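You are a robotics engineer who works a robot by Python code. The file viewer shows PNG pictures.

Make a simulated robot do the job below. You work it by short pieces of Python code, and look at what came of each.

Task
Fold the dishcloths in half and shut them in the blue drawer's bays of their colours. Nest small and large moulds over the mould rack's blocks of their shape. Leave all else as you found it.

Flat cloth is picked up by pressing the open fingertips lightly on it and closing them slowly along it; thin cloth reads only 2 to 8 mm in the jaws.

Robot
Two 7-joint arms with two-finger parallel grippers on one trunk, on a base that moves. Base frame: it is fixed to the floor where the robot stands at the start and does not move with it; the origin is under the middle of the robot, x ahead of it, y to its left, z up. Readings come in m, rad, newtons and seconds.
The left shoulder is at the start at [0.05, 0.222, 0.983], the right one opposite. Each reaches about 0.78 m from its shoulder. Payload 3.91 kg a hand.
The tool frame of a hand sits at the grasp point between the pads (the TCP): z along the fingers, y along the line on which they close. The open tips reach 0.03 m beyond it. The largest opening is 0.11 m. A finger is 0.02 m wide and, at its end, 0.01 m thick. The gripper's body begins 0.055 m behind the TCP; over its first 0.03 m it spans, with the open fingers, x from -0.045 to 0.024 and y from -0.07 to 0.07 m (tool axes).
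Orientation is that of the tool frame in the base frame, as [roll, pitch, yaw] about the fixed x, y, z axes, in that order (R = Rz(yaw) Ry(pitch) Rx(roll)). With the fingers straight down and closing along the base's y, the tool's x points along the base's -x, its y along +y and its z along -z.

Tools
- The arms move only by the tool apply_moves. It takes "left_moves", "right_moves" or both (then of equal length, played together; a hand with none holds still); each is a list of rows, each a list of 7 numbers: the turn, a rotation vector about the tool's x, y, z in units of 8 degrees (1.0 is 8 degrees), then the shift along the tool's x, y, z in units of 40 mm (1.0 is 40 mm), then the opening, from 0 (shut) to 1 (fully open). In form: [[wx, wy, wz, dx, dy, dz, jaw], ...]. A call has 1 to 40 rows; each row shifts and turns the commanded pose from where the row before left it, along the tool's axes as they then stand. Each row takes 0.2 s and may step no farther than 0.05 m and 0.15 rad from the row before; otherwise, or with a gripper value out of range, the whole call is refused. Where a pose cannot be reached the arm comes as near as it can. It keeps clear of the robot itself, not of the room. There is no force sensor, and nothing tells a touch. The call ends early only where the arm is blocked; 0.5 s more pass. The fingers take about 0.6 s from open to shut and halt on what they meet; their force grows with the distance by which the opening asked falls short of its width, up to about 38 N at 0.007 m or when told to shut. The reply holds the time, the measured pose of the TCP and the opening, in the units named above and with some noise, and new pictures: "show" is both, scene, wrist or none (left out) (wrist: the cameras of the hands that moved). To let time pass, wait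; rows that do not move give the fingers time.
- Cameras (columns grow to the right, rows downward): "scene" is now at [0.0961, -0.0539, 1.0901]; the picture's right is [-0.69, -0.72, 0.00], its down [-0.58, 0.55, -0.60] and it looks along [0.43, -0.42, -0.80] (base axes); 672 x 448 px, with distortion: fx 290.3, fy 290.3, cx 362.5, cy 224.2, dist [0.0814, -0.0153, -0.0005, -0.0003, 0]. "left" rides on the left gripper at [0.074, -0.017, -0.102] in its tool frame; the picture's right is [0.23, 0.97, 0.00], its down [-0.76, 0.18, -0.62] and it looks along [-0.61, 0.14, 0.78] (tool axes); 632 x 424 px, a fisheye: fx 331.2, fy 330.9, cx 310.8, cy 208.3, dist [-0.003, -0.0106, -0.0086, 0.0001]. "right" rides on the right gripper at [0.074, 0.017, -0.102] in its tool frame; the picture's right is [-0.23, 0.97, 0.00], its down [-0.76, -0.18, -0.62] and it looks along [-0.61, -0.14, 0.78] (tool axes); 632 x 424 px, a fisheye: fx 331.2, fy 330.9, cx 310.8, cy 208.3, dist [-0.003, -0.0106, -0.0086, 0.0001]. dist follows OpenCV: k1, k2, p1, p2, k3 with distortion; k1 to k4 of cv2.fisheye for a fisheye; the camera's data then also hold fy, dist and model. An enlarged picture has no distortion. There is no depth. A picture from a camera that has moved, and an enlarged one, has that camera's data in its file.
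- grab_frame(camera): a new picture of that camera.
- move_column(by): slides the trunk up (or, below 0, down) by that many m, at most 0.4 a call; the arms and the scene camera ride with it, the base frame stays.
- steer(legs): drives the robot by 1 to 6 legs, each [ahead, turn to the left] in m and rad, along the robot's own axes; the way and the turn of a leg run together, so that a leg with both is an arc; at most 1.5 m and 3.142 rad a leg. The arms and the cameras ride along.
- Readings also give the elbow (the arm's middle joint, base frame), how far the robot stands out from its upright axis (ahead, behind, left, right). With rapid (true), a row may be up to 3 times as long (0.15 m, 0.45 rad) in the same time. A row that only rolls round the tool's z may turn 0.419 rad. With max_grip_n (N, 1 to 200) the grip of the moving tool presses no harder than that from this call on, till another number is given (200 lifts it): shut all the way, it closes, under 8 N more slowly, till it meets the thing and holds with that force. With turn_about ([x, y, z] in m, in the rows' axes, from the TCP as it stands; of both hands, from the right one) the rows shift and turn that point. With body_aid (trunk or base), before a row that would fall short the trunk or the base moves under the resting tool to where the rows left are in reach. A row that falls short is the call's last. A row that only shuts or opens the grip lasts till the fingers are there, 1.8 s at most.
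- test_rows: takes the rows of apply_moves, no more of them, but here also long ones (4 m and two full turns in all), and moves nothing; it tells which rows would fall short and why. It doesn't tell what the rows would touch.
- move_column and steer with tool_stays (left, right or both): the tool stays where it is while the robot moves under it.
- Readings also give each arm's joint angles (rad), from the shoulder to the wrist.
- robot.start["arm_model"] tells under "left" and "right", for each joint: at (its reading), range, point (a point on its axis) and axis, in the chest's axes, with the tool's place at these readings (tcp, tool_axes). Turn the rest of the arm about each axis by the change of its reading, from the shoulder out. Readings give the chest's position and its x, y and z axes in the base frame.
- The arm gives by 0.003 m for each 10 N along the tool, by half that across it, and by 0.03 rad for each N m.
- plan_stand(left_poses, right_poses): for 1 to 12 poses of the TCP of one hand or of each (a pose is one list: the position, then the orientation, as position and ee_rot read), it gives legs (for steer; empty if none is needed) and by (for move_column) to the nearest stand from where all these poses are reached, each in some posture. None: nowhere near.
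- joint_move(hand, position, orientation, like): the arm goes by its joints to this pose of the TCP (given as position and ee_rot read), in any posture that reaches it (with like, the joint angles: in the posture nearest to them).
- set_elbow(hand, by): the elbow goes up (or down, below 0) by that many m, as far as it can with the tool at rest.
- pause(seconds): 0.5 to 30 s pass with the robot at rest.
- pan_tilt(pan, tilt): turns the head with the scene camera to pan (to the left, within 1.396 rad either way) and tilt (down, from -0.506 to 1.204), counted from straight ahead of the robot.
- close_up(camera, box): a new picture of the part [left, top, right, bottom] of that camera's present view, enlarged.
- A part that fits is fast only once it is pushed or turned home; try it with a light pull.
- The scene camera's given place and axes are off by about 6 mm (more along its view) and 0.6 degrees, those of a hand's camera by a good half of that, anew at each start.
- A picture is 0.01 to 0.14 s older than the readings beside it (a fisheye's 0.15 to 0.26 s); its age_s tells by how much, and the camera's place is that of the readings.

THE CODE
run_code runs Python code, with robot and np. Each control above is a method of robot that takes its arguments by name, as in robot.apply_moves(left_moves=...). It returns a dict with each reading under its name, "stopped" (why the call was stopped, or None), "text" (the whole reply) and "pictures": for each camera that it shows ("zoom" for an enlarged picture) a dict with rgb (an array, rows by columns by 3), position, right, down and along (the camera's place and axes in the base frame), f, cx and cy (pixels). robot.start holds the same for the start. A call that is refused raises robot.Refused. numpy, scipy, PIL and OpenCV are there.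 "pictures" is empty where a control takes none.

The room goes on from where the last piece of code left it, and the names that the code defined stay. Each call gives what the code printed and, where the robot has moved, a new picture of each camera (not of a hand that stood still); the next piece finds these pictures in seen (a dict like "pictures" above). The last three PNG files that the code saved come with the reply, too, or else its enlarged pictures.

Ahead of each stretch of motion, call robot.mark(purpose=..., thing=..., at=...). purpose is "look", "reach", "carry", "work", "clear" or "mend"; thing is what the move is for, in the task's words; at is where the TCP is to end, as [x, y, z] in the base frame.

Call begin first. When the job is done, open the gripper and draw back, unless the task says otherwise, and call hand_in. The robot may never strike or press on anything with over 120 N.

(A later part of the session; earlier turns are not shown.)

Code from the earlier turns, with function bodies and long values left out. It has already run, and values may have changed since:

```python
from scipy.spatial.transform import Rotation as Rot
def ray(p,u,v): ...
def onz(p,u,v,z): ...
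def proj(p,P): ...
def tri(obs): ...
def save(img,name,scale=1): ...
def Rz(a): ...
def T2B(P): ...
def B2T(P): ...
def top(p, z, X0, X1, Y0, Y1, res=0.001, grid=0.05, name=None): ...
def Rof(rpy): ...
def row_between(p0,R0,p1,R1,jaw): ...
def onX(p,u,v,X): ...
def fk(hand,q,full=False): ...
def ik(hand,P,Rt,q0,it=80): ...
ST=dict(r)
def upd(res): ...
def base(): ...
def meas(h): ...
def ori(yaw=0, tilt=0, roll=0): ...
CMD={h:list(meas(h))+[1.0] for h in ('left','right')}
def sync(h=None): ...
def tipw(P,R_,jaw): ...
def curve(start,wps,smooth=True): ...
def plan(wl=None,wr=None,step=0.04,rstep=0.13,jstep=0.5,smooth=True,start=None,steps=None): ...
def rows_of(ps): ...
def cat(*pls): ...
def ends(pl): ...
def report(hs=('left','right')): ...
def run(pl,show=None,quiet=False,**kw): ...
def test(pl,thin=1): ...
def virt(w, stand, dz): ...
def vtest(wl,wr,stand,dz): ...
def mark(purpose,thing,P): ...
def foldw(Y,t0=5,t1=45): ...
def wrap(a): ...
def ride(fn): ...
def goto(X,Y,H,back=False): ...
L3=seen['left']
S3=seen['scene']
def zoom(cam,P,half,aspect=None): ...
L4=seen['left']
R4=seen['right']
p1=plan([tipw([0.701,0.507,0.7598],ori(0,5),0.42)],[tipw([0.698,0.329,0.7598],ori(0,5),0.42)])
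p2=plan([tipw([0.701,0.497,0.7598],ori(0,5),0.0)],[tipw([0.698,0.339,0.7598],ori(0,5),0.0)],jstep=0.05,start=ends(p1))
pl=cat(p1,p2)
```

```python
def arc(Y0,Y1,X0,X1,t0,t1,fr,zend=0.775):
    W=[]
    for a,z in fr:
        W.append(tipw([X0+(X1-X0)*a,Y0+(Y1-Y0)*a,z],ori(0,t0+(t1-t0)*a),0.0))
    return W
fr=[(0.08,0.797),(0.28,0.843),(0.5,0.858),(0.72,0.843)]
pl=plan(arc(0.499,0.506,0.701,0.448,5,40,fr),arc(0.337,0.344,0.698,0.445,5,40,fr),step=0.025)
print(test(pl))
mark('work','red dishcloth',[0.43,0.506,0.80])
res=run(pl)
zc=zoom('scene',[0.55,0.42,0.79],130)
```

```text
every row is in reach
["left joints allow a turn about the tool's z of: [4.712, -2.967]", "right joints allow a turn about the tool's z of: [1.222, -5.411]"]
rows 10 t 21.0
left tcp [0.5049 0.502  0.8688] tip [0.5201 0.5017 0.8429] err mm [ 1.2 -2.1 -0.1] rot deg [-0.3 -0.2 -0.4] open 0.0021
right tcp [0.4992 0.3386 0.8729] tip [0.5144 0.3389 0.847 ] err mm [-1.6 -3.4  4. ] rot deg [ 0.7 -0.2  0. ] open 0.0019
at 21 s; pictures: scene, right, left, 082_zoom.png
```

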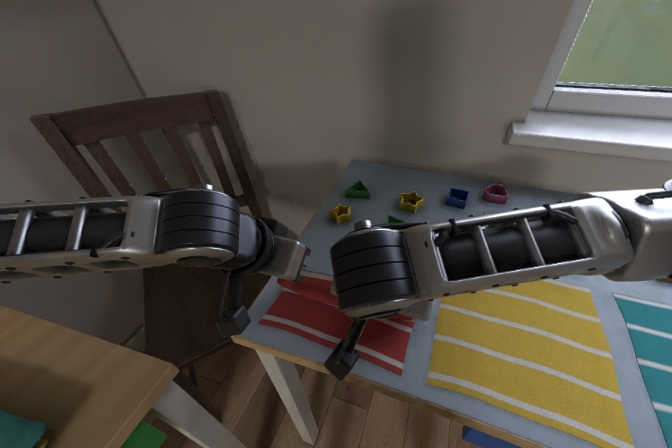

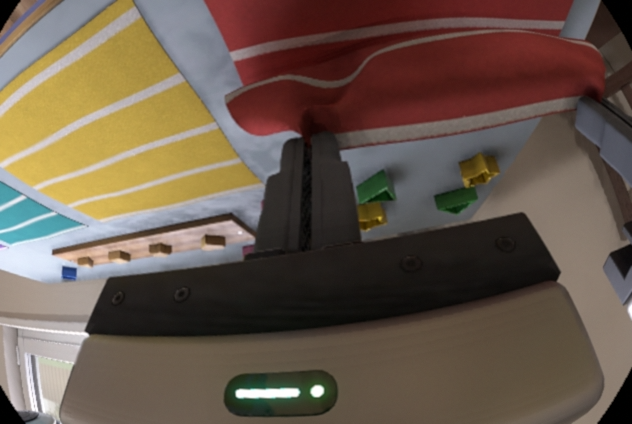

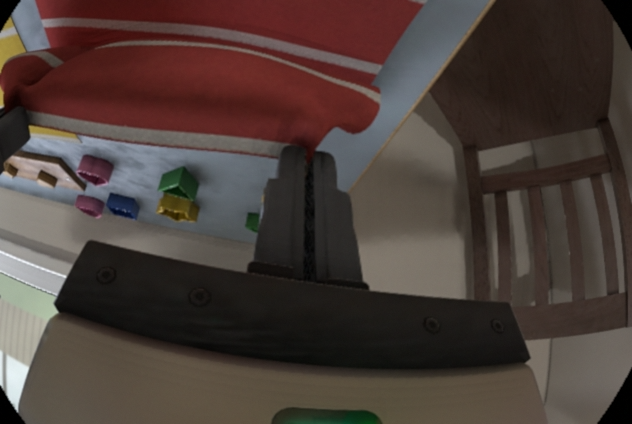

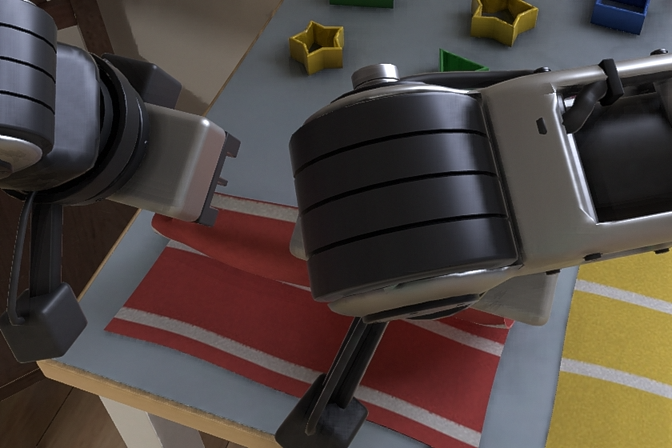

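```python
for t1 in (60,70,80,90):
    pl=plan([tipw([0.49,0.505,0.82],ori(0,(30+t1)/2+5),0),tipw([0.465,0.506,0.795],ori(0,t1),0)],[tipw([0.487,0.343,0.82],ori(0,(30+t1)/2+5),0),tipw([0.462,0.344,0.795],ori(0,t1),0)],step=0.025)
    print(t1,test(pl))
za=robot.close_up(camera='left',box=[150,0,450,200])['pictures']['zoom']
zb=robot.close_up(camera='right',box=[180,0,480,200])['pictures']['zoom']
```

```text
60 every row is in reach
70 right hand would fall short: row 6 (row 6: joint 2, 6 at its end (1 is at the shoulder); short by 0.01 m and 0.07 rad; no clear posture reaches the last pose from here; it does with the base -0.1 m ahead and 0.0 to the left; it does with the tool turned by [0.017, 0.192, -0.175] rad about the base axes; with body_aid the robot looks for a place from which the rows are in reach)
80 right hand would fall short: row 6, 7 (row 6: joint 2, 6 at its end (1 is at the shoulder); short by 0.011 m and 0.087 rad; no clear posture reaches the last pose from here; it does with the base -0.1 m ahead and 0.0 to the left; it does with the tool turned by [0.209, 0.471, 0.0] rad about the base axes; with body_aid the robot looks for a place from which the rows are in reach)
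90 right hand would fall short: row 7, 8, 9 (row 7: joint 2, 6 at its end (1 is at the shoulder); short by 0.013 m and 0.105 rad; no clear posture reaches the last pose from here; it does with the base -0.1 m ahead and 0.0 to the left; it does with the tool turned by [0.209, 0.471, 0.0] rad about the base axes; with body_aid the robot looks for a place from which the rows are in reach)
at 21 s; pictures: scene, 088_zoom.png, 089_zoom.png
```

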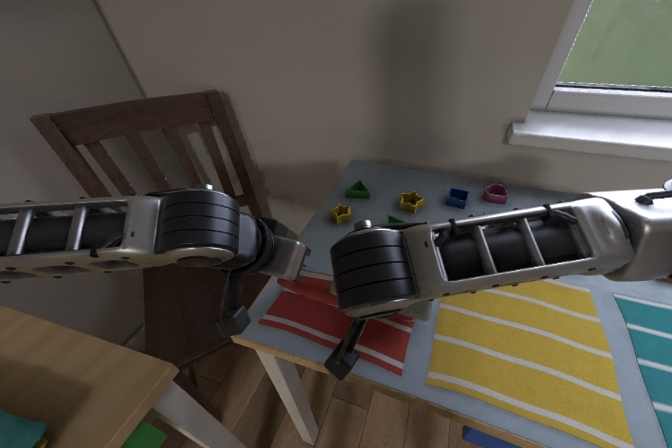

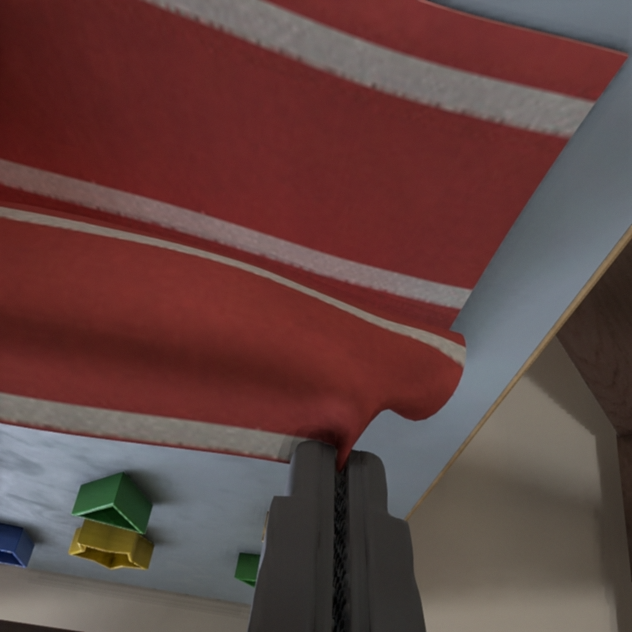

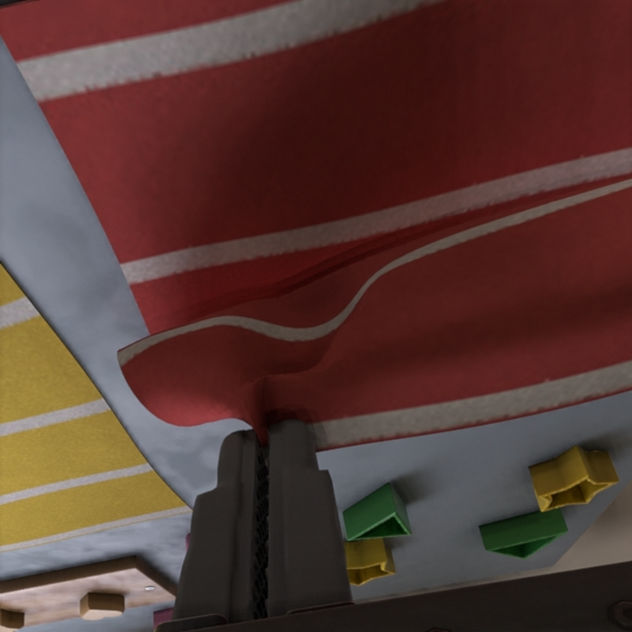

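```python
pl=plan([tipw([0.485,0.506,0.822],ori(0,48),0),tipw([0.458,0.507,0.797],ori(0,60),0)],[tipw([0.484,0.346,0.818],ori(0,48),0),tipw([0.457,0.347,0.793],ori(0,60),0)],step=0.02,rstep=0.1)
t=test(pl);print(t)
if 'every' in t:
    res=run(pl)
    zc=zoom('scene',[0.50,0.42,0.77],130)
```

```text
every row is in reach
["left joints allow a turn about the tool's z of: [5.061, -3.316]", "right joints allow a turn about the tool's z of: [0.175, -5.76]"]
rows 6 t 23.0
left tcp [0.4318 0.5069 0.8129] tip [0.4578 0.507  0.7981] err mm [-0.3 -0.1  0.9] rot deg [-0.1 -0.4  0.3] open 0.0021
right tcp [0.4302 0.3424 0.8112] tip [0.4561 0.3426 0.7961] err mm [-0.9 -4.6  3.2] rot deg [0.7 0.2 0.2] open 0.0019
at 23 s; pictures: scene, right, left, 094_zoom.png
```

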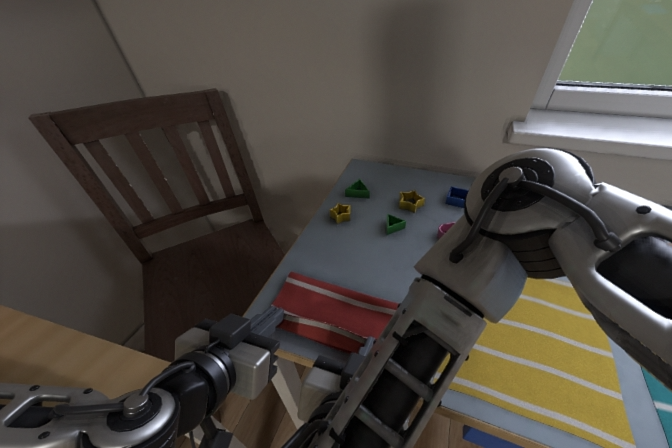

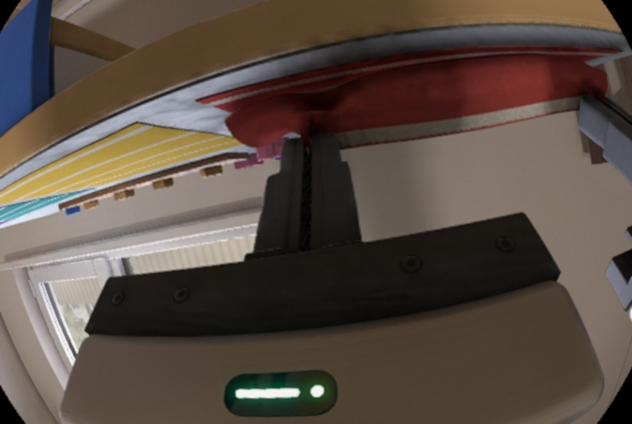

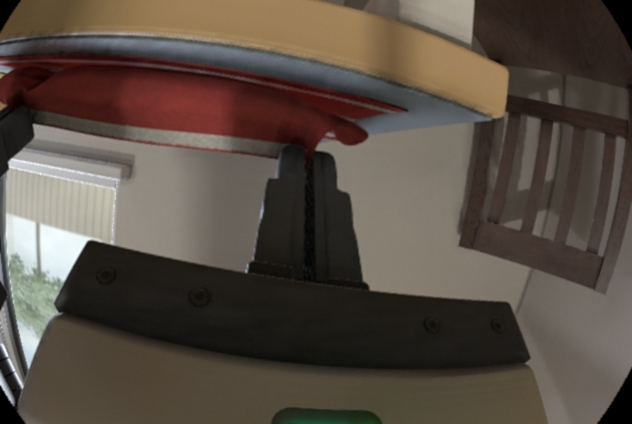

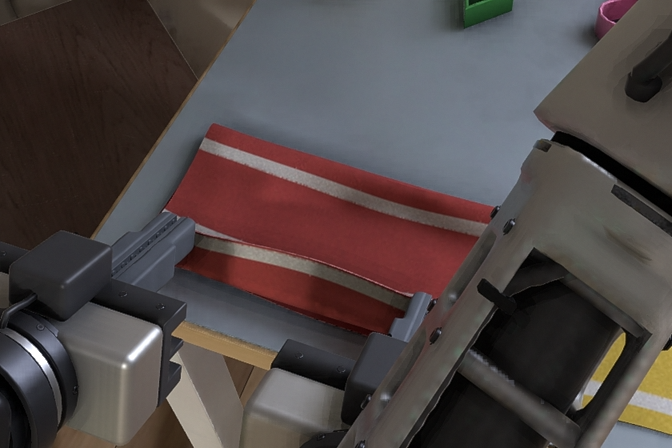

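```python
top(zc,0.768,0.40,0.64,0.26,0.60,0.0004,0.02,'a.png')
za=robot.close_up(camera='left',box=[200,50,440,210])['pictures']['zoom']; save(za,'b.png',1.2)
zb=robot.close_up(camera='right',box=[180,40,420,200])['pictures']['zoom']; save(zb,'c.png',1.2)
print(B2T(onz(S3,258,327,0.762)),B2T(onz(S3,401,375,0.762)),B2T(onz(S3,322,228,0.762)),B2T(onz(S3,429,251,0.762)))
```

```text
[0.4413 0.5399 0.762 ] [0.4394 0.2963 0.762 ] [0.6933 0.5345 0.762 ] [0.6972 0.2905 0.762 ]
at 23 s; pictures: a.png, b.png, c.png
```

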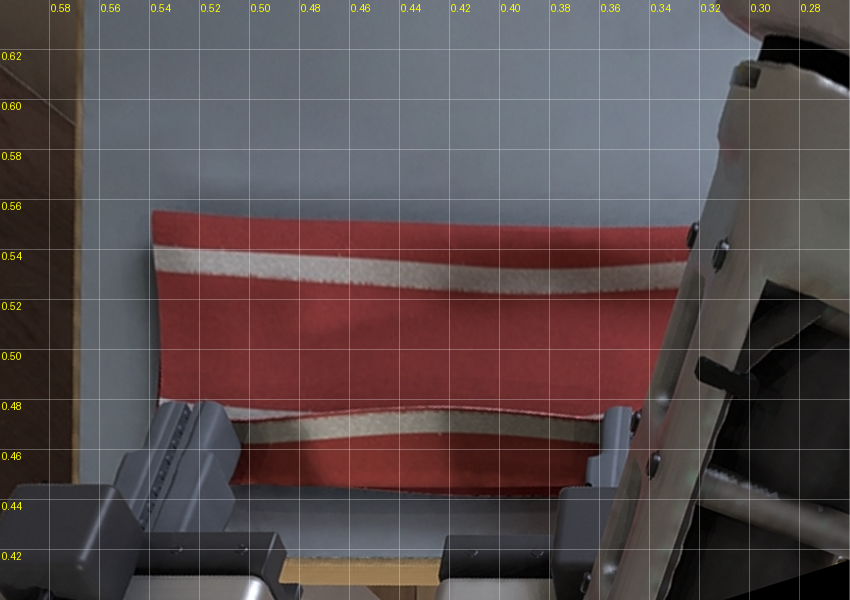

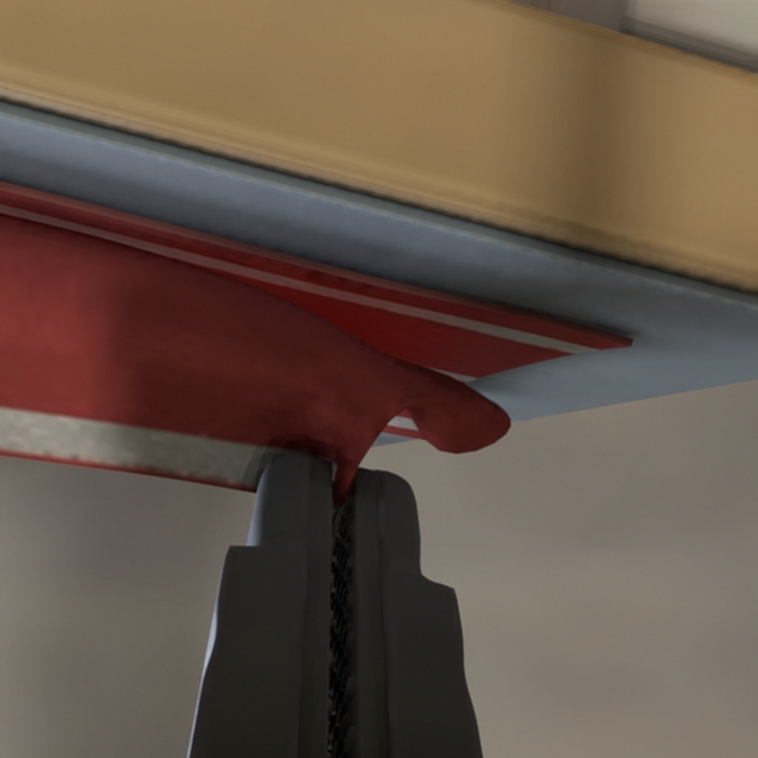

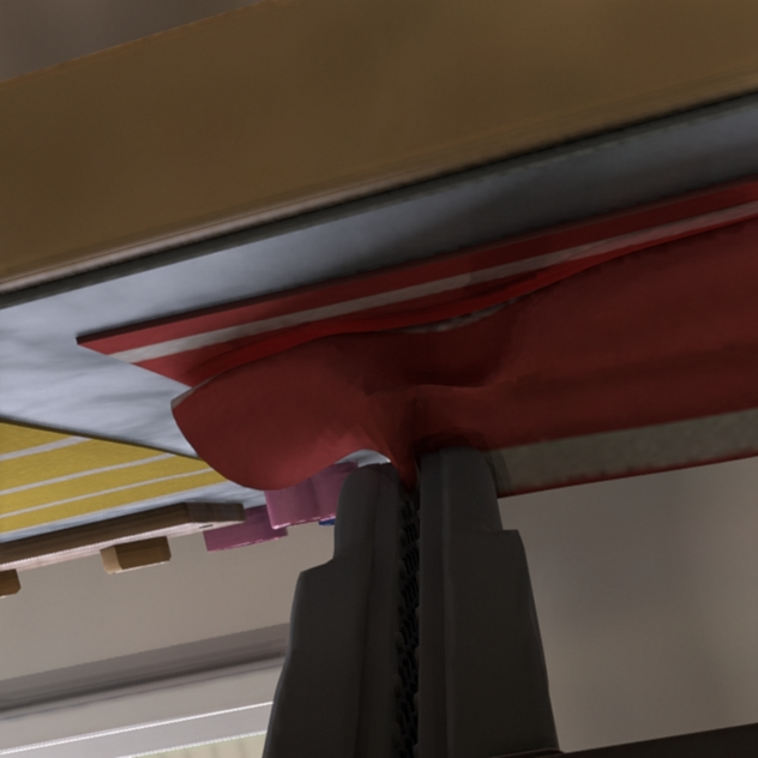

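```python
def pair(f,dY=0.16,off=(0,0,0)):
    L_=[tipw([x,y,z],ori(0,t),j) for x,y,z,t,j in f]
    R_=[tipw(np.array([x,y-dY,z])+off,ori(0,t),j) for x,y,z,t,j in f]
    return L_,R_
sync_off=(meas('right')[0]-CMD['right'][0]); CMD['right'][0]=CMD['right'][0]+np.array([-0.001,-0.004,0.003])
f=[(0.50,0.506,0.845,55,0),(0.56,0.505,0.868,48,0),(0.595,0.504,0.862,45,0),(0.55,0.505,0.862,52,0),(0.51,0.506,0.838,60,0),(0.486,0.507,0.800,64,0)]
pl=plan(*pair(f,0.164,(-0.002,0,0)),step=0.025,rstep=0.1)
t=test(pl);print(t)
if 'every' in t:
    mark('mend','red dishcloth',[0.46,0.507,0.813])
    res=run(pl)
    zc=zoom('scene',[0.50,0.42,0.77],130); top(zc,0.768,0.40,0.64,0.26,0.60,0.0004,0.02,'a.png')
```

```text
every row is in reach
["left joints allow a turn about the tool's z of: [5.061, -3.316]", "right joints allow a turn about the tool's z of: [0.175, -5.76]"]
rows 13 t 26.1
left tcp [0.4607 0.5061 0.8136] tip [0.4878 0.5061 0.8006] err mm [ 1.7 -0.9  0.4] rot deg [ 0.1 -0.4  0.1] open 0.0019
right tcp [0.4562 0.3418 0.811 ] tip [0.4831 0.3419 0.7978] err mm [-0.8 -1.2 -2.2] rot deg [ 0.6  0.2 -0. ] open 0.0018
at 26 s; pictures: scene, right, left, a.png
```

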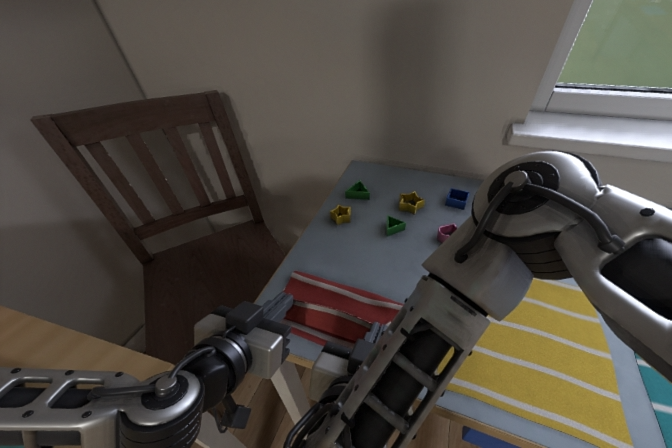

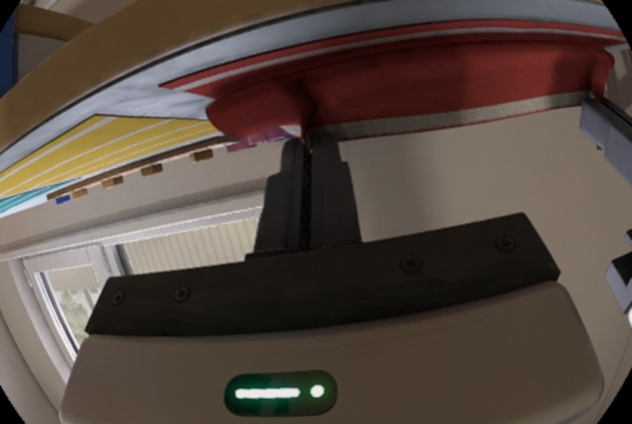

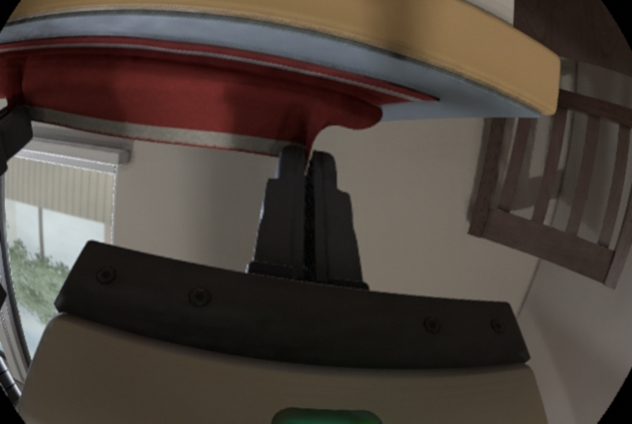

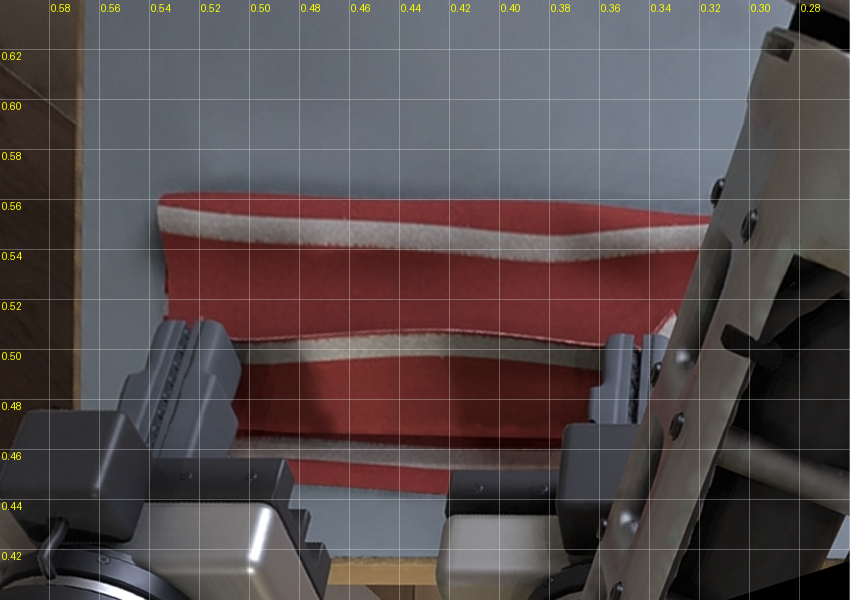

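```python
f=[(0.468,0.507,0.804,63,0)]
p1=plan(*pair(f,0.164,(0.0,0,0.002)),step=0.012)
p2=plan(*pair([(0.466,0.509,0.804,63,0.35)],0.168,(0,0,0.002)),jstep=0.18,start=ends(p1))
p3=plan(*pair([(0.44,0.515,0.83,50,0.42),(0.47,0.52,0.89,25,0.42)],0.19),step=0.03,start=ends(p2))
t=test(cat(p1,p2,p3));print(t)
if 'every' in t:
    mark('clear','red dishcloth',[0.457,0.52,0.917])
    res=run(cat(p1,p2,p3))
    zc=zoom('scene',[0.50,0.42,0.77],130); top(zc,0.765,0.38,0.64,0.26,0.60,0.0004,0.02,'a.png')
```

```text
left hand would fall short: row 5, 6, 7, 8, 9, 10 (row 5: joint 4 at its end (1 is at the shoulder); short by 0.008 m and 0.035 rad; another posture of the arm reaches the last pose; with body_aid the robot looks for a place from which the rows are in reach)
right hand would fall short: row 5 (row 5: the arm would meet the robot's body; short by 0.006 m and 0.035 rad; another posture of the arm reaches the last pose; with body_aid the robot looks for a place from which the rows are in reach)
at 26 s; pictures: scene
```

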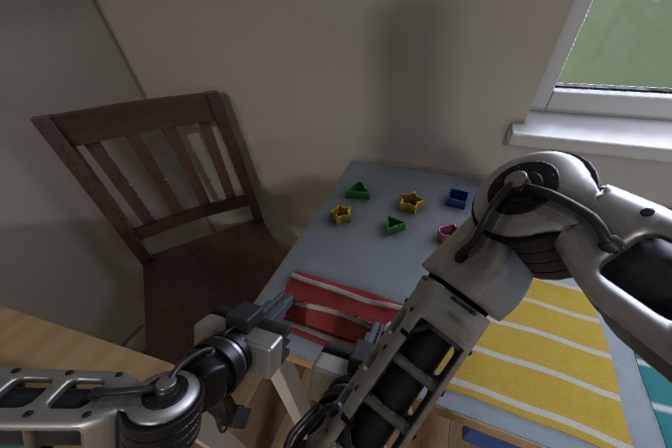

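```python
ok=None
for f3 in ([(0.455,0.512,0.822,52,0.42),(0.47,0.515,0.85,35,0.42),(0.53,0.515,0.88,15,0.42)],[(0.458,0.512,0.82,50,0.42),(0.48,0.515,0.845,30,0.42),(0.55,0.515,0.87,10,0.42)]):
    p3=plan(*pair(f3,0.18),step=0.03,start=ends(p2))
    t=test(cat(p1,p2,p3));print(t)
    if 'every' in t: ok=p3;break
if ok:
    mark('clear','red dishcloth',CMD['left'][0]*0+ok['left'][-1][0])
    res=run(cat(p1,p2,ok))
    zc=zoom('scene',[0.50,0.42,0.77],130); top(zc,0.765,0.38,0.64,0.26,0.60,0.0004,0.02,'a.png')
```

```text
left hand would fall short: row 5, 6, 7, 8, 9, 10, 11 (row 5: joint 4 at its end (1 is at the shoulder); short by 0.005 m and 0.035 rad; another posture of the arm reaches the last pose; with body_aid the robot looks for a place from which the rows are in reach)
left hand would fall short: row 6, 7, 8, 9 (row 6: joint 4 at its end (1 is at the shoulder); short by 0.014 m and 0.122 rad; another posture of the arm reaches the last pose; with body_aid the robot looks for a place from which the rows are in reach)
at 26 s; pictures: scene
```

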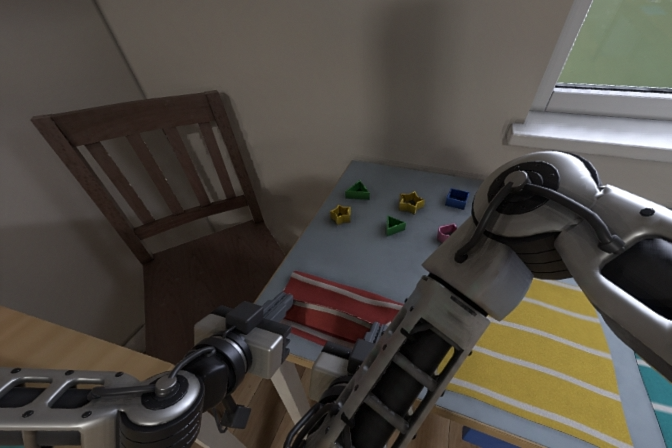

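```python
mark('clear','red dishcloth',[0.44,0.509,0.88])
res=run(cat(p1,p2))
zc0=zoom('scene',[0.50,0.42,0.77],130); save(zc0,'b.png')
res=ride(lambda:robot.move_column(by=0.06)); report()
zc=zoom('scene',[0.50,0.42,0.77],130); top(zc,0.765,0.38,0.64,0.26,0.60,0.0004,0.02,'a.png')
```

```text
["left joints allow a turn about the tool's z of: [5.061, -3.316]", "right joints allow a turn about the tool's z of: [0.175, -5.76]"]
rows 4 t 27.2
left tcp [0.4406 0.5088 0.8174] tip [0.4675 0.5088 0.804 ] err mm [ 1.4 -0.2 -0.2] rot deg [-0.2 -0.4  0. ] open 0.0387
right tcp [0.4407 0.34   0.8181] tip [0.4674 0.3401 0.8044] err mm [ 1.4 -1.  -1.5] rot deg [ 0.3  0.1 -0. ] open 0.0391
left tcp [0.4401 0.5113 0.8763] tip [0.4669 0.5113 0.8629] err mm [0. 0. 0.] rot deg [0. 0. 0.] open 0.0387
right tcp [0.4387 0.3404 0.8779] tip [0.4654 0.3405 0.8642] err mm [0. 0. 0.] rot deg [0. 0. 0.] open 0.0391
at 29 s; pictures: scene, right, left, b.png, a.png
```

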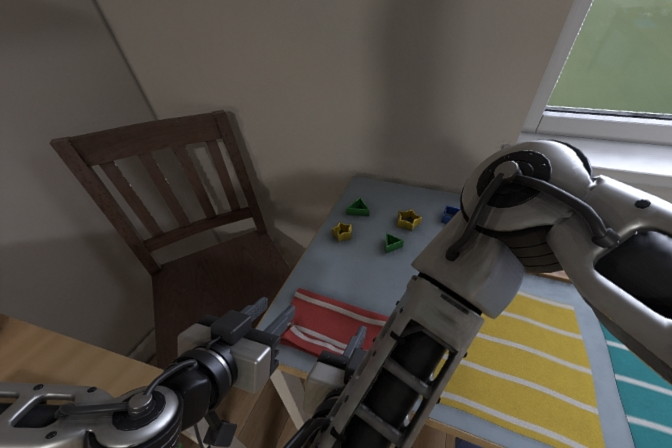

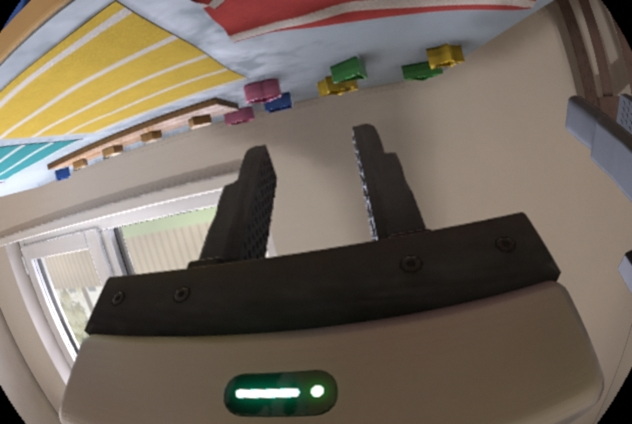

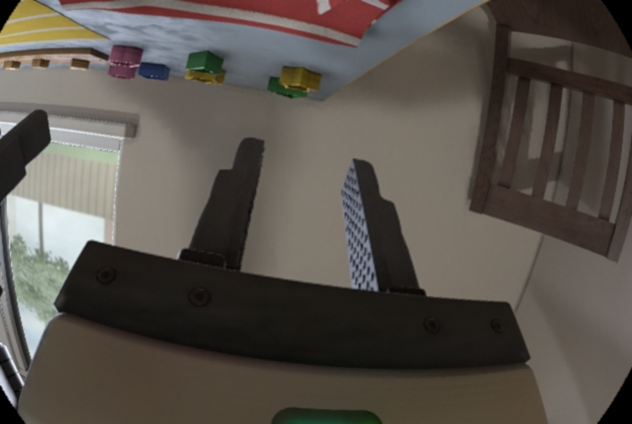

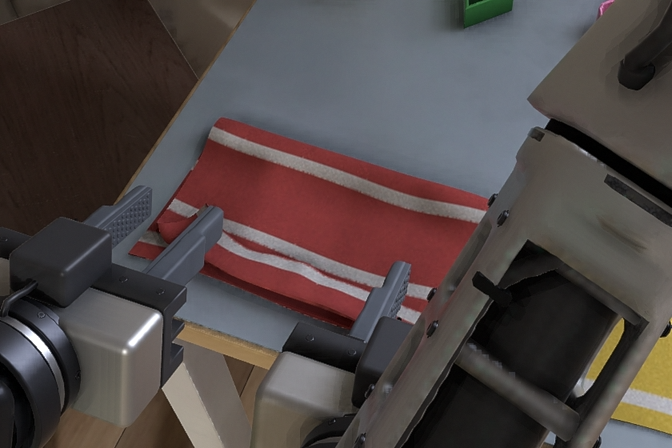

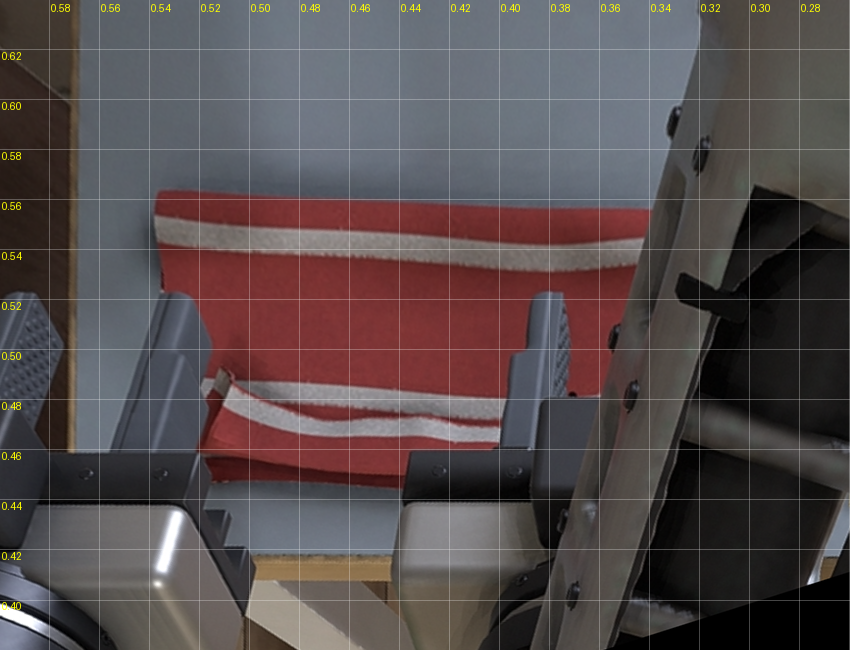

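```python
pl=plan([tipw([0.49,0.53,0.865],ori(0,40),0.42),tipw([0.52,0.53,0.87],ori(0,10),0.42)],[tipw([0.49,0.32,0.865],ori(0,40),0.42),tipw([0.52,0.30,0.87],ori(0,10),0.42)],step=0.04)
t=test(pl);print(t)
if 'every' in t:
    mark('clear','red dishcloth',pl['left'][-1][0])
    res=run(pl)
    zc=zoom('scene',[0.50,0.42,0.77],110); save(zc,'a.png',1.5)
    za=zoom('left',[0.49,0.47,0.77],130); zb=zoom('right',[0.49,0.36,0.77],130)
    top(za,0.765,0.40,0.60,0.32,0.60,0.0004,0.02,'b.png');top(zb,0.765,0.40,0.60,0.24,0.52,0.0004,0.02,'c.png')
```

```text
every row is in reach
["left joints allow a turn about the tool's z of: [4.014, -2.094]", "right joints allow a turn about the tool's z of: [1.222, -4.887]"]
rows 8 t 30.7
left tcp [0.5139 0.5271 0.9017] tip [0.5191 0.5272 0.8722] err mm [-0.9 -2.9  2.2] rot deg [0.3 0.  0. ] open 0.046
right tcp [0.5158 0.2985 0.8978] tip [0.521  0.2985 0.8682] err mm [ 1.  -1.5 -1.7] rot deg [0.  0.1 0.1] open 0.046
at 31 s; pictures: scene, right, left, a.png, b.png, c.png
```

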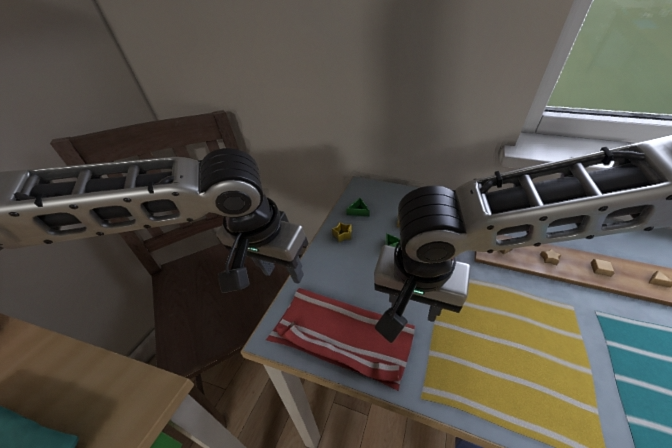

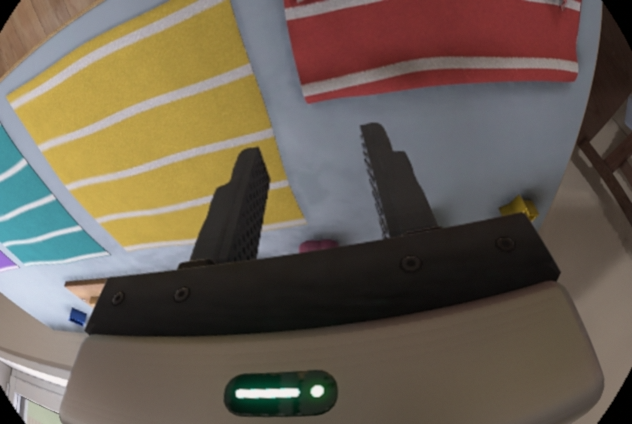

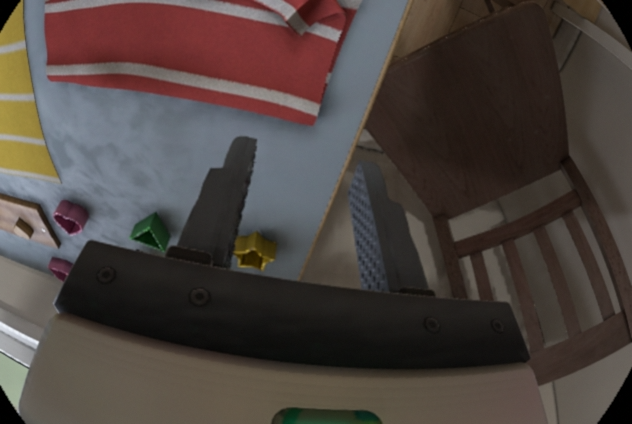

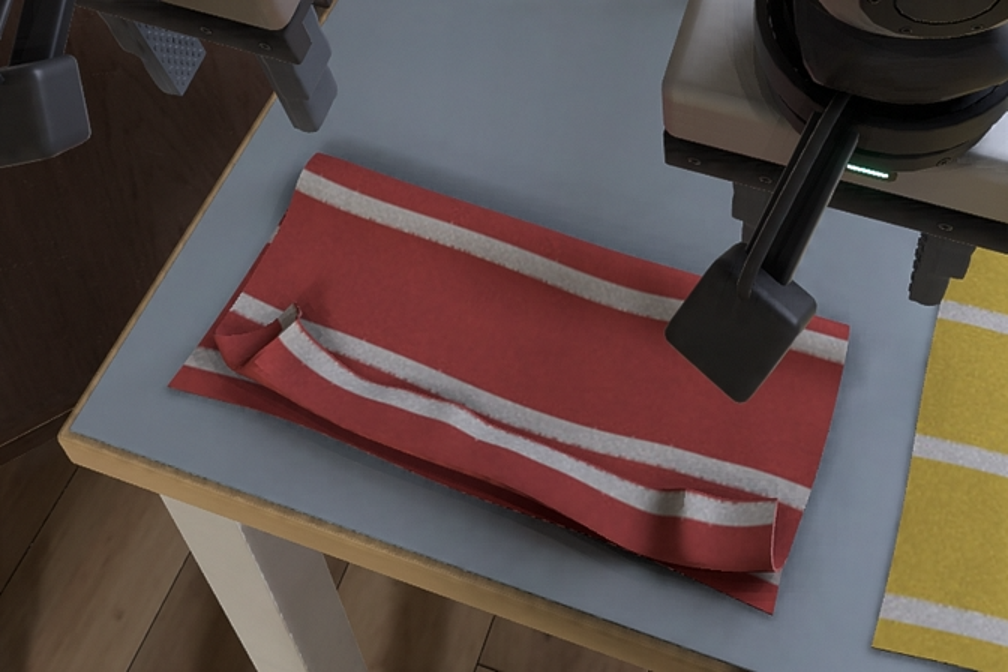

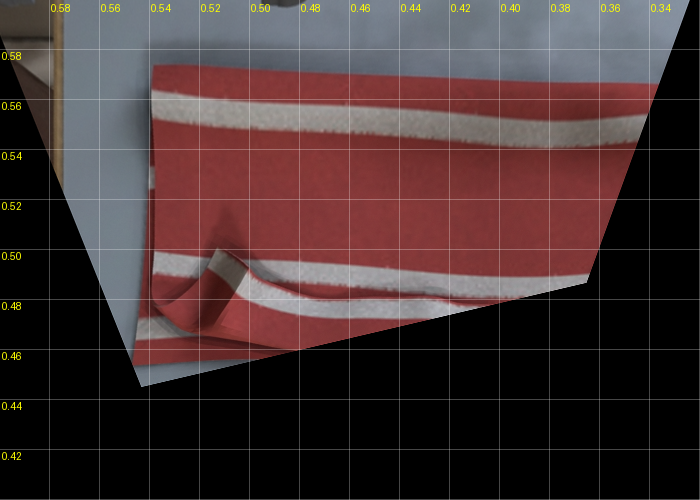

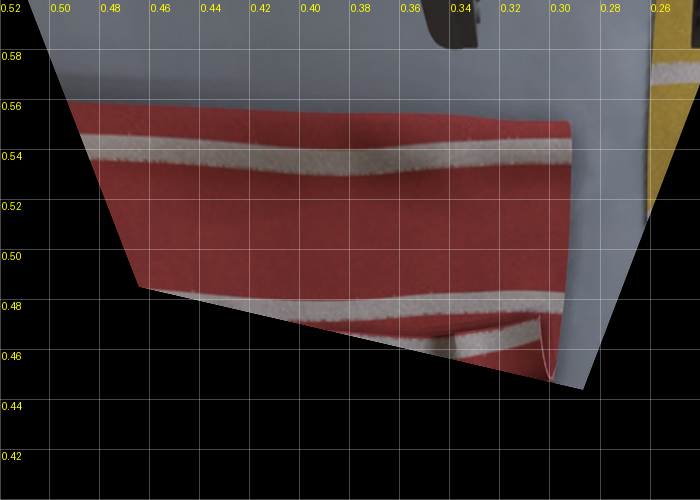

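```python
sync()
def rel(p,R_,jaw=0.0):
    b=base(); M=Rz(np.radians(b[2])); return (M@np.array(p,float)+np.array([b[0],b[1],0]),M@R_,jaw)
def Rcols(z,x):
    z=np.array(z,float); z/=np.linalg.norm(z); x=np.array(x,float); x-=z*(x@z); x/=np.linalg.norm(x); return np.stack([x,np.cross(z,x),z],1)
for nm,Rp in [('in-down',Rcols([-0.3,0.6,-0.75],[-0.5,-0.8,0])),('left-down',Rcols([0,0.6,-0.8],[0,-1,0]))]:
  for z in (0.68,0.74,0.8):
    xs=[0.25,0.2,0.16,0.14,0.12,0.1,0.08,0.06,0.04,0.02,0.0]
    W=[rel([0.35,-0.1,0.85],ori(45,10))]+[rel([x,-0.03,z],Rp) for x in xs]
    print(nm,z,robot.test_rows(right_moves=rows_of([tuple(CMD['right'])]+W))['text'][:170])
print(ST['chest position'],ST['stands out'])
```

```text
in-down 0.68 right hand would fall short: row 4, 5, 6, 7, 8, 9, 10, 11, 12 (row 4: the arm would meet the robot's body; short by 0.036 m and 0.0 rad; no clear posture reaches the last
in-down 0.74 right hand would fall short: row 5, 6, 7, 8, 9, 10, 11, 12 (row 5: the arm would meet the robot's body; short by 0.019 m and 0.0 rad; no clear posture reaches the last po
in-down 0.8 right hand would fall short: row 5, 6, 7, 8, 9, 10, 11, 12 (row 5: the arm would meet the robot's body; short by 0.017 m and 0.0 rad; no clear posture reaches the last po
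left-down 0.68 right hand would fall short: row 3, 4, 5, 6, 7, 8, 9, 10, 11, 12 (row 3: the arm would meet the robot's body; short by 0.016 m and 0.0 rad; no clear posture reaches the l
left-down 0.74 right hand would fall short: row 4, 5, 6, 7, 8, 9, 10, 11, 12 (row 4: the arm would meet the robot's body; short by 0.032 m and 0.0 rad; no clear posture reaches the last
left-down 0.8 right hand would fall short: row 5, 6, 7, 8, 9, 10, 11, 12 (row 5: the arm would meet the robot's body; short by 0.022 m and 0.0 rad; no clear posture reaches the last po
[0.2353, 0.188, 1.1626] [0.457, 0.293, 0.498, 0.374]
at 31 s; pictures: scene
```

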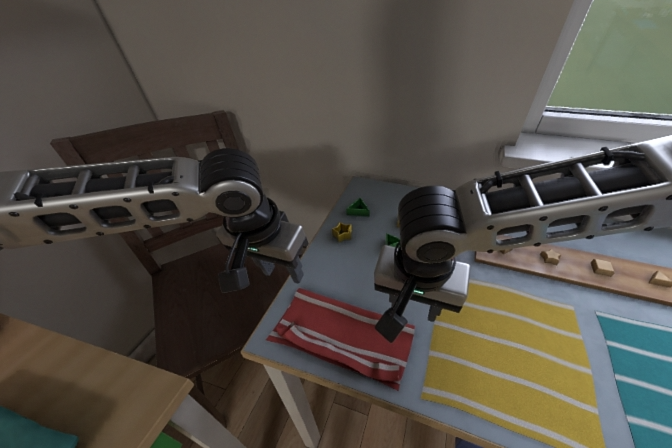

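```python
f=[(0.523,0.495,0.80,0,0.42),(0.518,0.492,0.7695,-3,0.42),(0.48,0.492,0.7685,-3,0.42),(0.43,0.492,0.769,-3,0.42),(0.425,0.495,0.79,0,0.42),(0.45,0.51,0.86,0,0.42)]
pl=plan(*pair(f,0.164,(-0.004,0,0.001)),steps=[0.04,0.02,0.015,0.015,0.02,0.04])
t=test(pl);print(t)
if 'every' in t:
    mark('mend','red dishcloth',[0.43,0.492,0.80])
    res=run(pl)
    zc=zoom('scene',[0.50,0.42,0.77],110); save(zc,'a.png',1.5)
```

```text
every row is in reach
["left joints allow a turn about the tool's z of: [4.014, -1.92]", "right joints allow a turn about the tool's z of: [1.047, -4.887]"]
rows 13 t 33.7
left tcp [0.4512 0.5115 0.8903] tip [0.4511 0.5114 0.8603] err mm [1.2 1.5 0.3] rot deg [-0.2  0.1  0. ] open 0.046
right tcp [0.4456 0.3488 0.8907] tip [0.4457 0.3488 0.8607] err mm [-0.4  2.8 -0.3] rot deg [ 0.  -0.2 -0.3] open 0.046
at 34 s; pictures: scene, right, left, a.png
```

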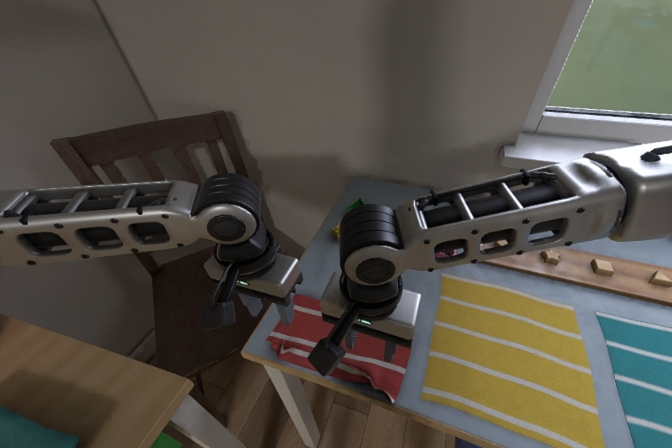

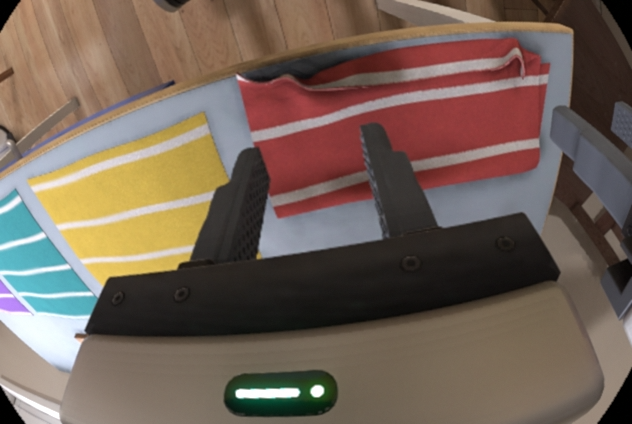

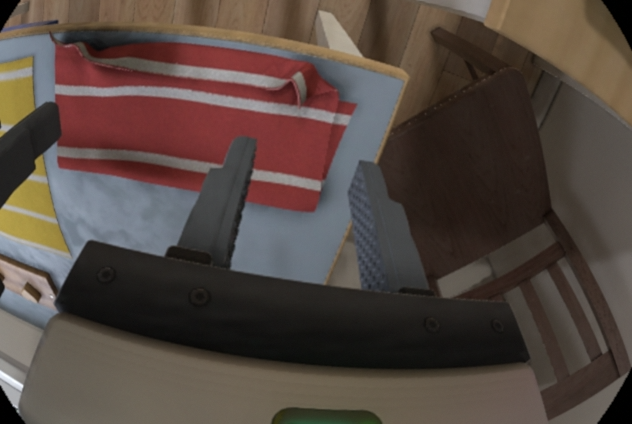

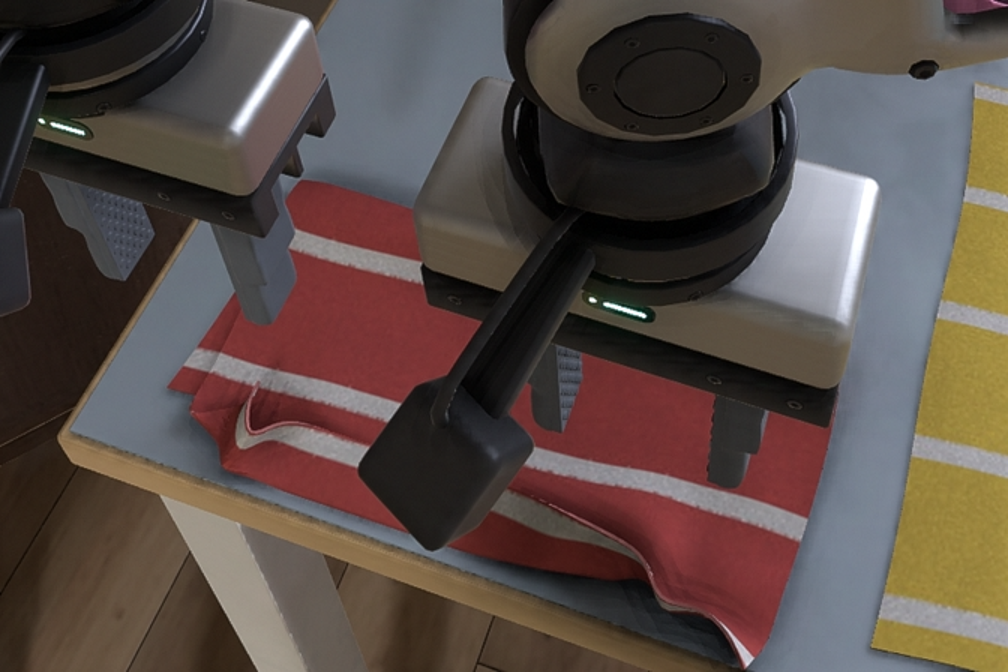

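```python
L5=seen['left'];R5=seen['right']
za=robot.close_up(camera='left',box=[40,10,400,250])['pictures']['zoom']; save(za,'a.png',1.4)
zb=robot.close_up(camera='right',box=[220,10,580,250])['pictures']['zoom']; save(zb,'b.png',1.4)
i1=top(L5,0.765,0.38,0.58,0.26,0.60,0.0004,0.02); i2=top(R5,0.765,0.38,0.58,0.26,0.60,0.0004,0.02)
save(np.vstack([np.array(i1),np.array(i2)]),'c.png')
```

```text
at 34 s; pictures: a.png, b.png, c.png
```

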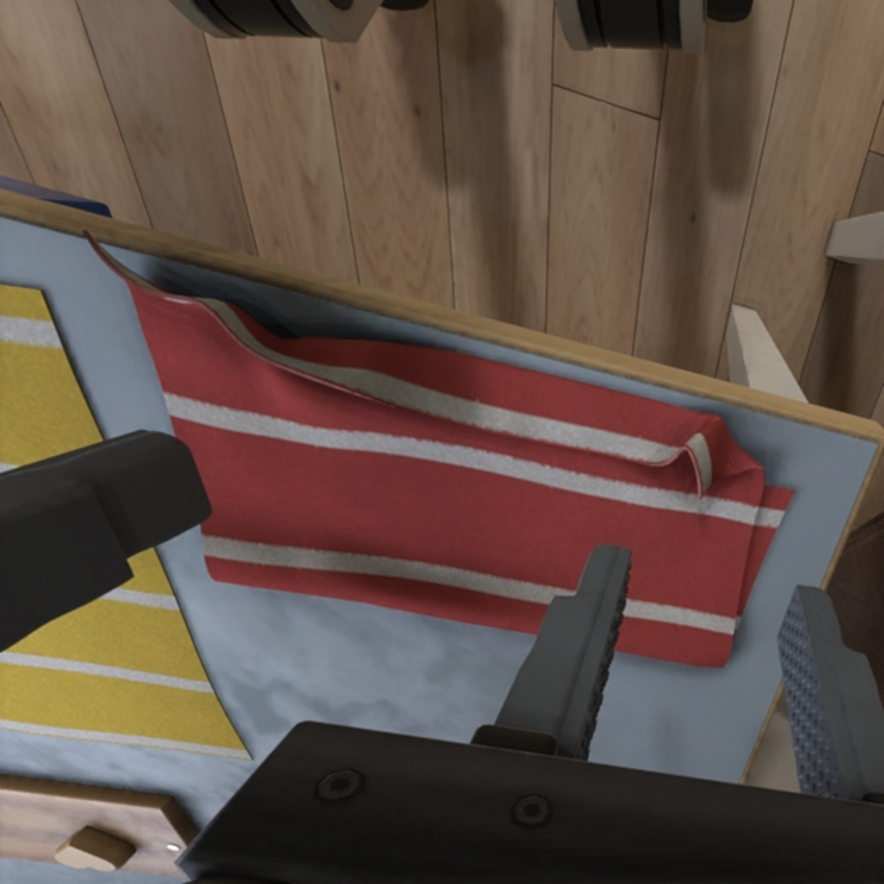

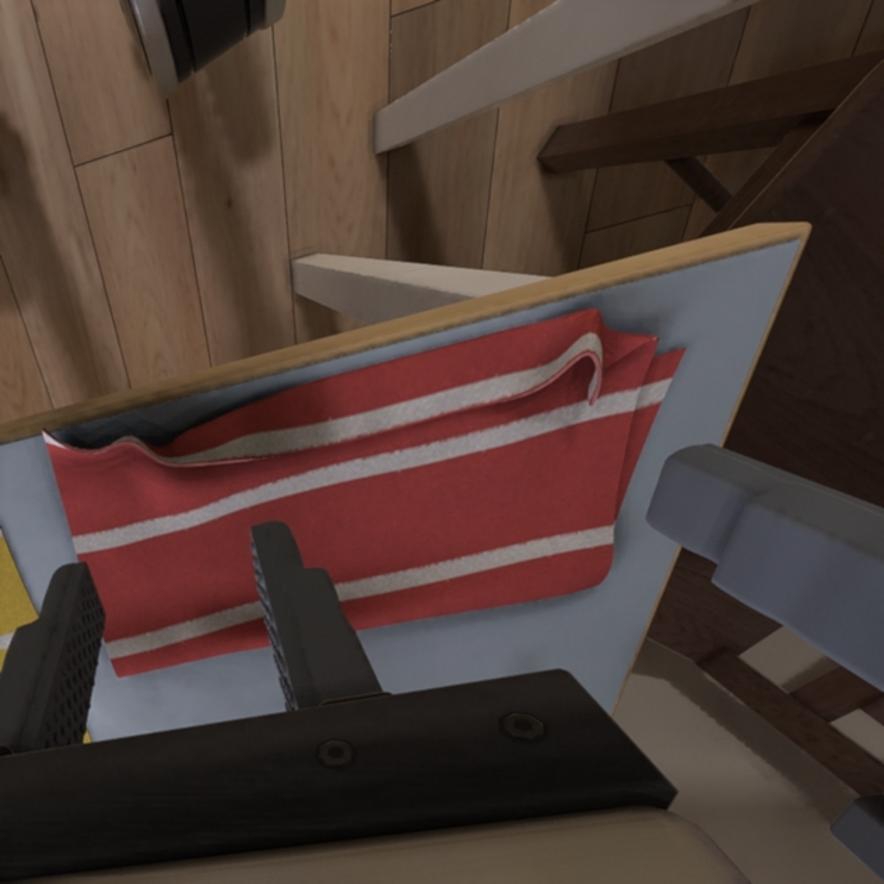

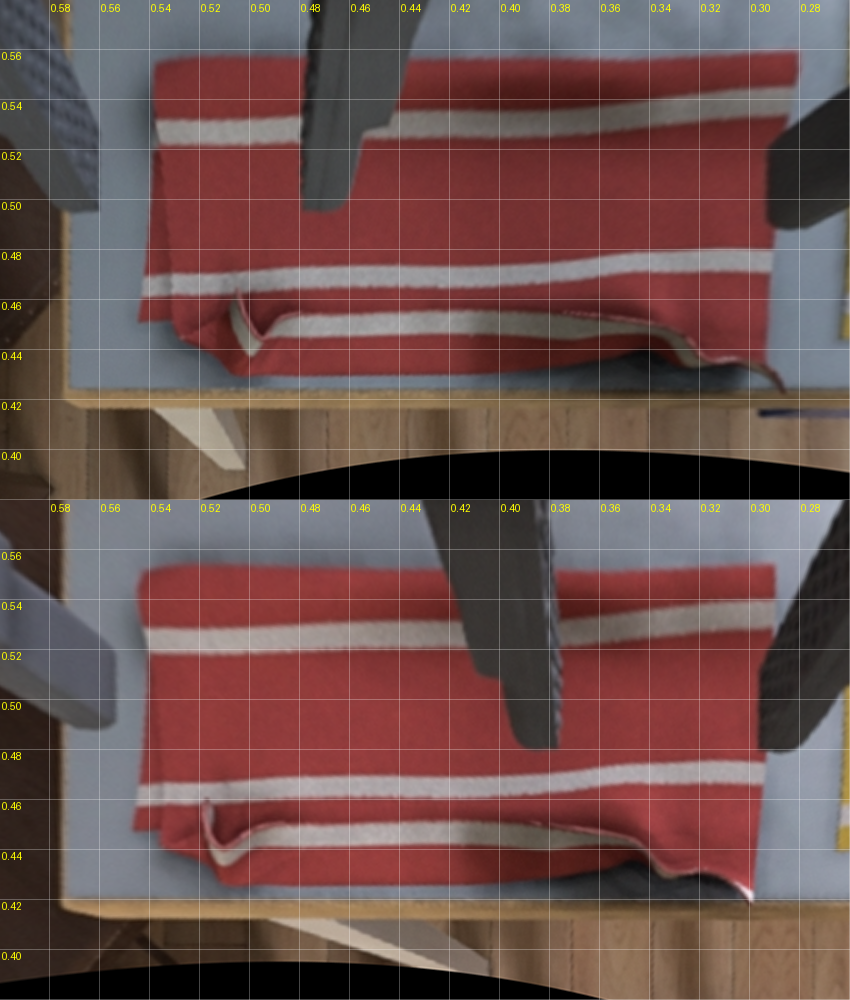

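```python
def oriE(h,tilt=0,yaw=90):
    # closing along X (camera outward); tilt>0: fingers lean forward (+X)
    s=-1 if h=='left' else 1
    return Rot.from_euler('y',-np.radians(tilt)).as_matrix()@ori(s*yaw,0)
sync()
pl=plan([tipw([0.446,0.525,0.845],oriE('left',0,45),0.52),tipw([0.443,0.501,0.81],oriE('left'),0.52),tipw([0.443,0.499,0.769],oriE('left'),0.52)],
        [tipw([0.442,0.315,0.845],oriE('right',0,45),0.52),tipw([0.438,0.327,0.81],oriE('right'),0.52),tipw([0.438,0.328,0.769],oriE('right'),0.52)],steps=[0.04,0.04,0.02],rstep=0.14)
t=test(pl);print(t)
if 'every' in t:
    mark('mend','red dishcloth',pl['left'][-1][0])
    res=run(pl)
    za=zoom('left',[0.443,0.499,0.775],130); zb=zoom('right',[0.438,0.328,0.775],130)
```

```text
every row is in reach
["left joints allow a turn about the tool's z of: [2.618, -3.665]", "right joints allow a turn about the tool's z of: [3.316, -3.491]"]
rows 14 t 37.0
left tcp [0.443  0.499  0.7978] tip [0.4429 0.4992 0.7678] err mm [-0.   0.  -1.2] rot deg [ 0.2  0.1 -0.1] open 0.0568
right tcp [0.4393 0.3267 0.7997] tip [0.4392 0.3267 0.7697] err mm [ 1.3 -1.3  0.7] rot deg [-0.   0.2  0. ] open 0.057
at 37 s; pictures: scene, right, left, 141_zoom.png, 143_zoom.png
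```

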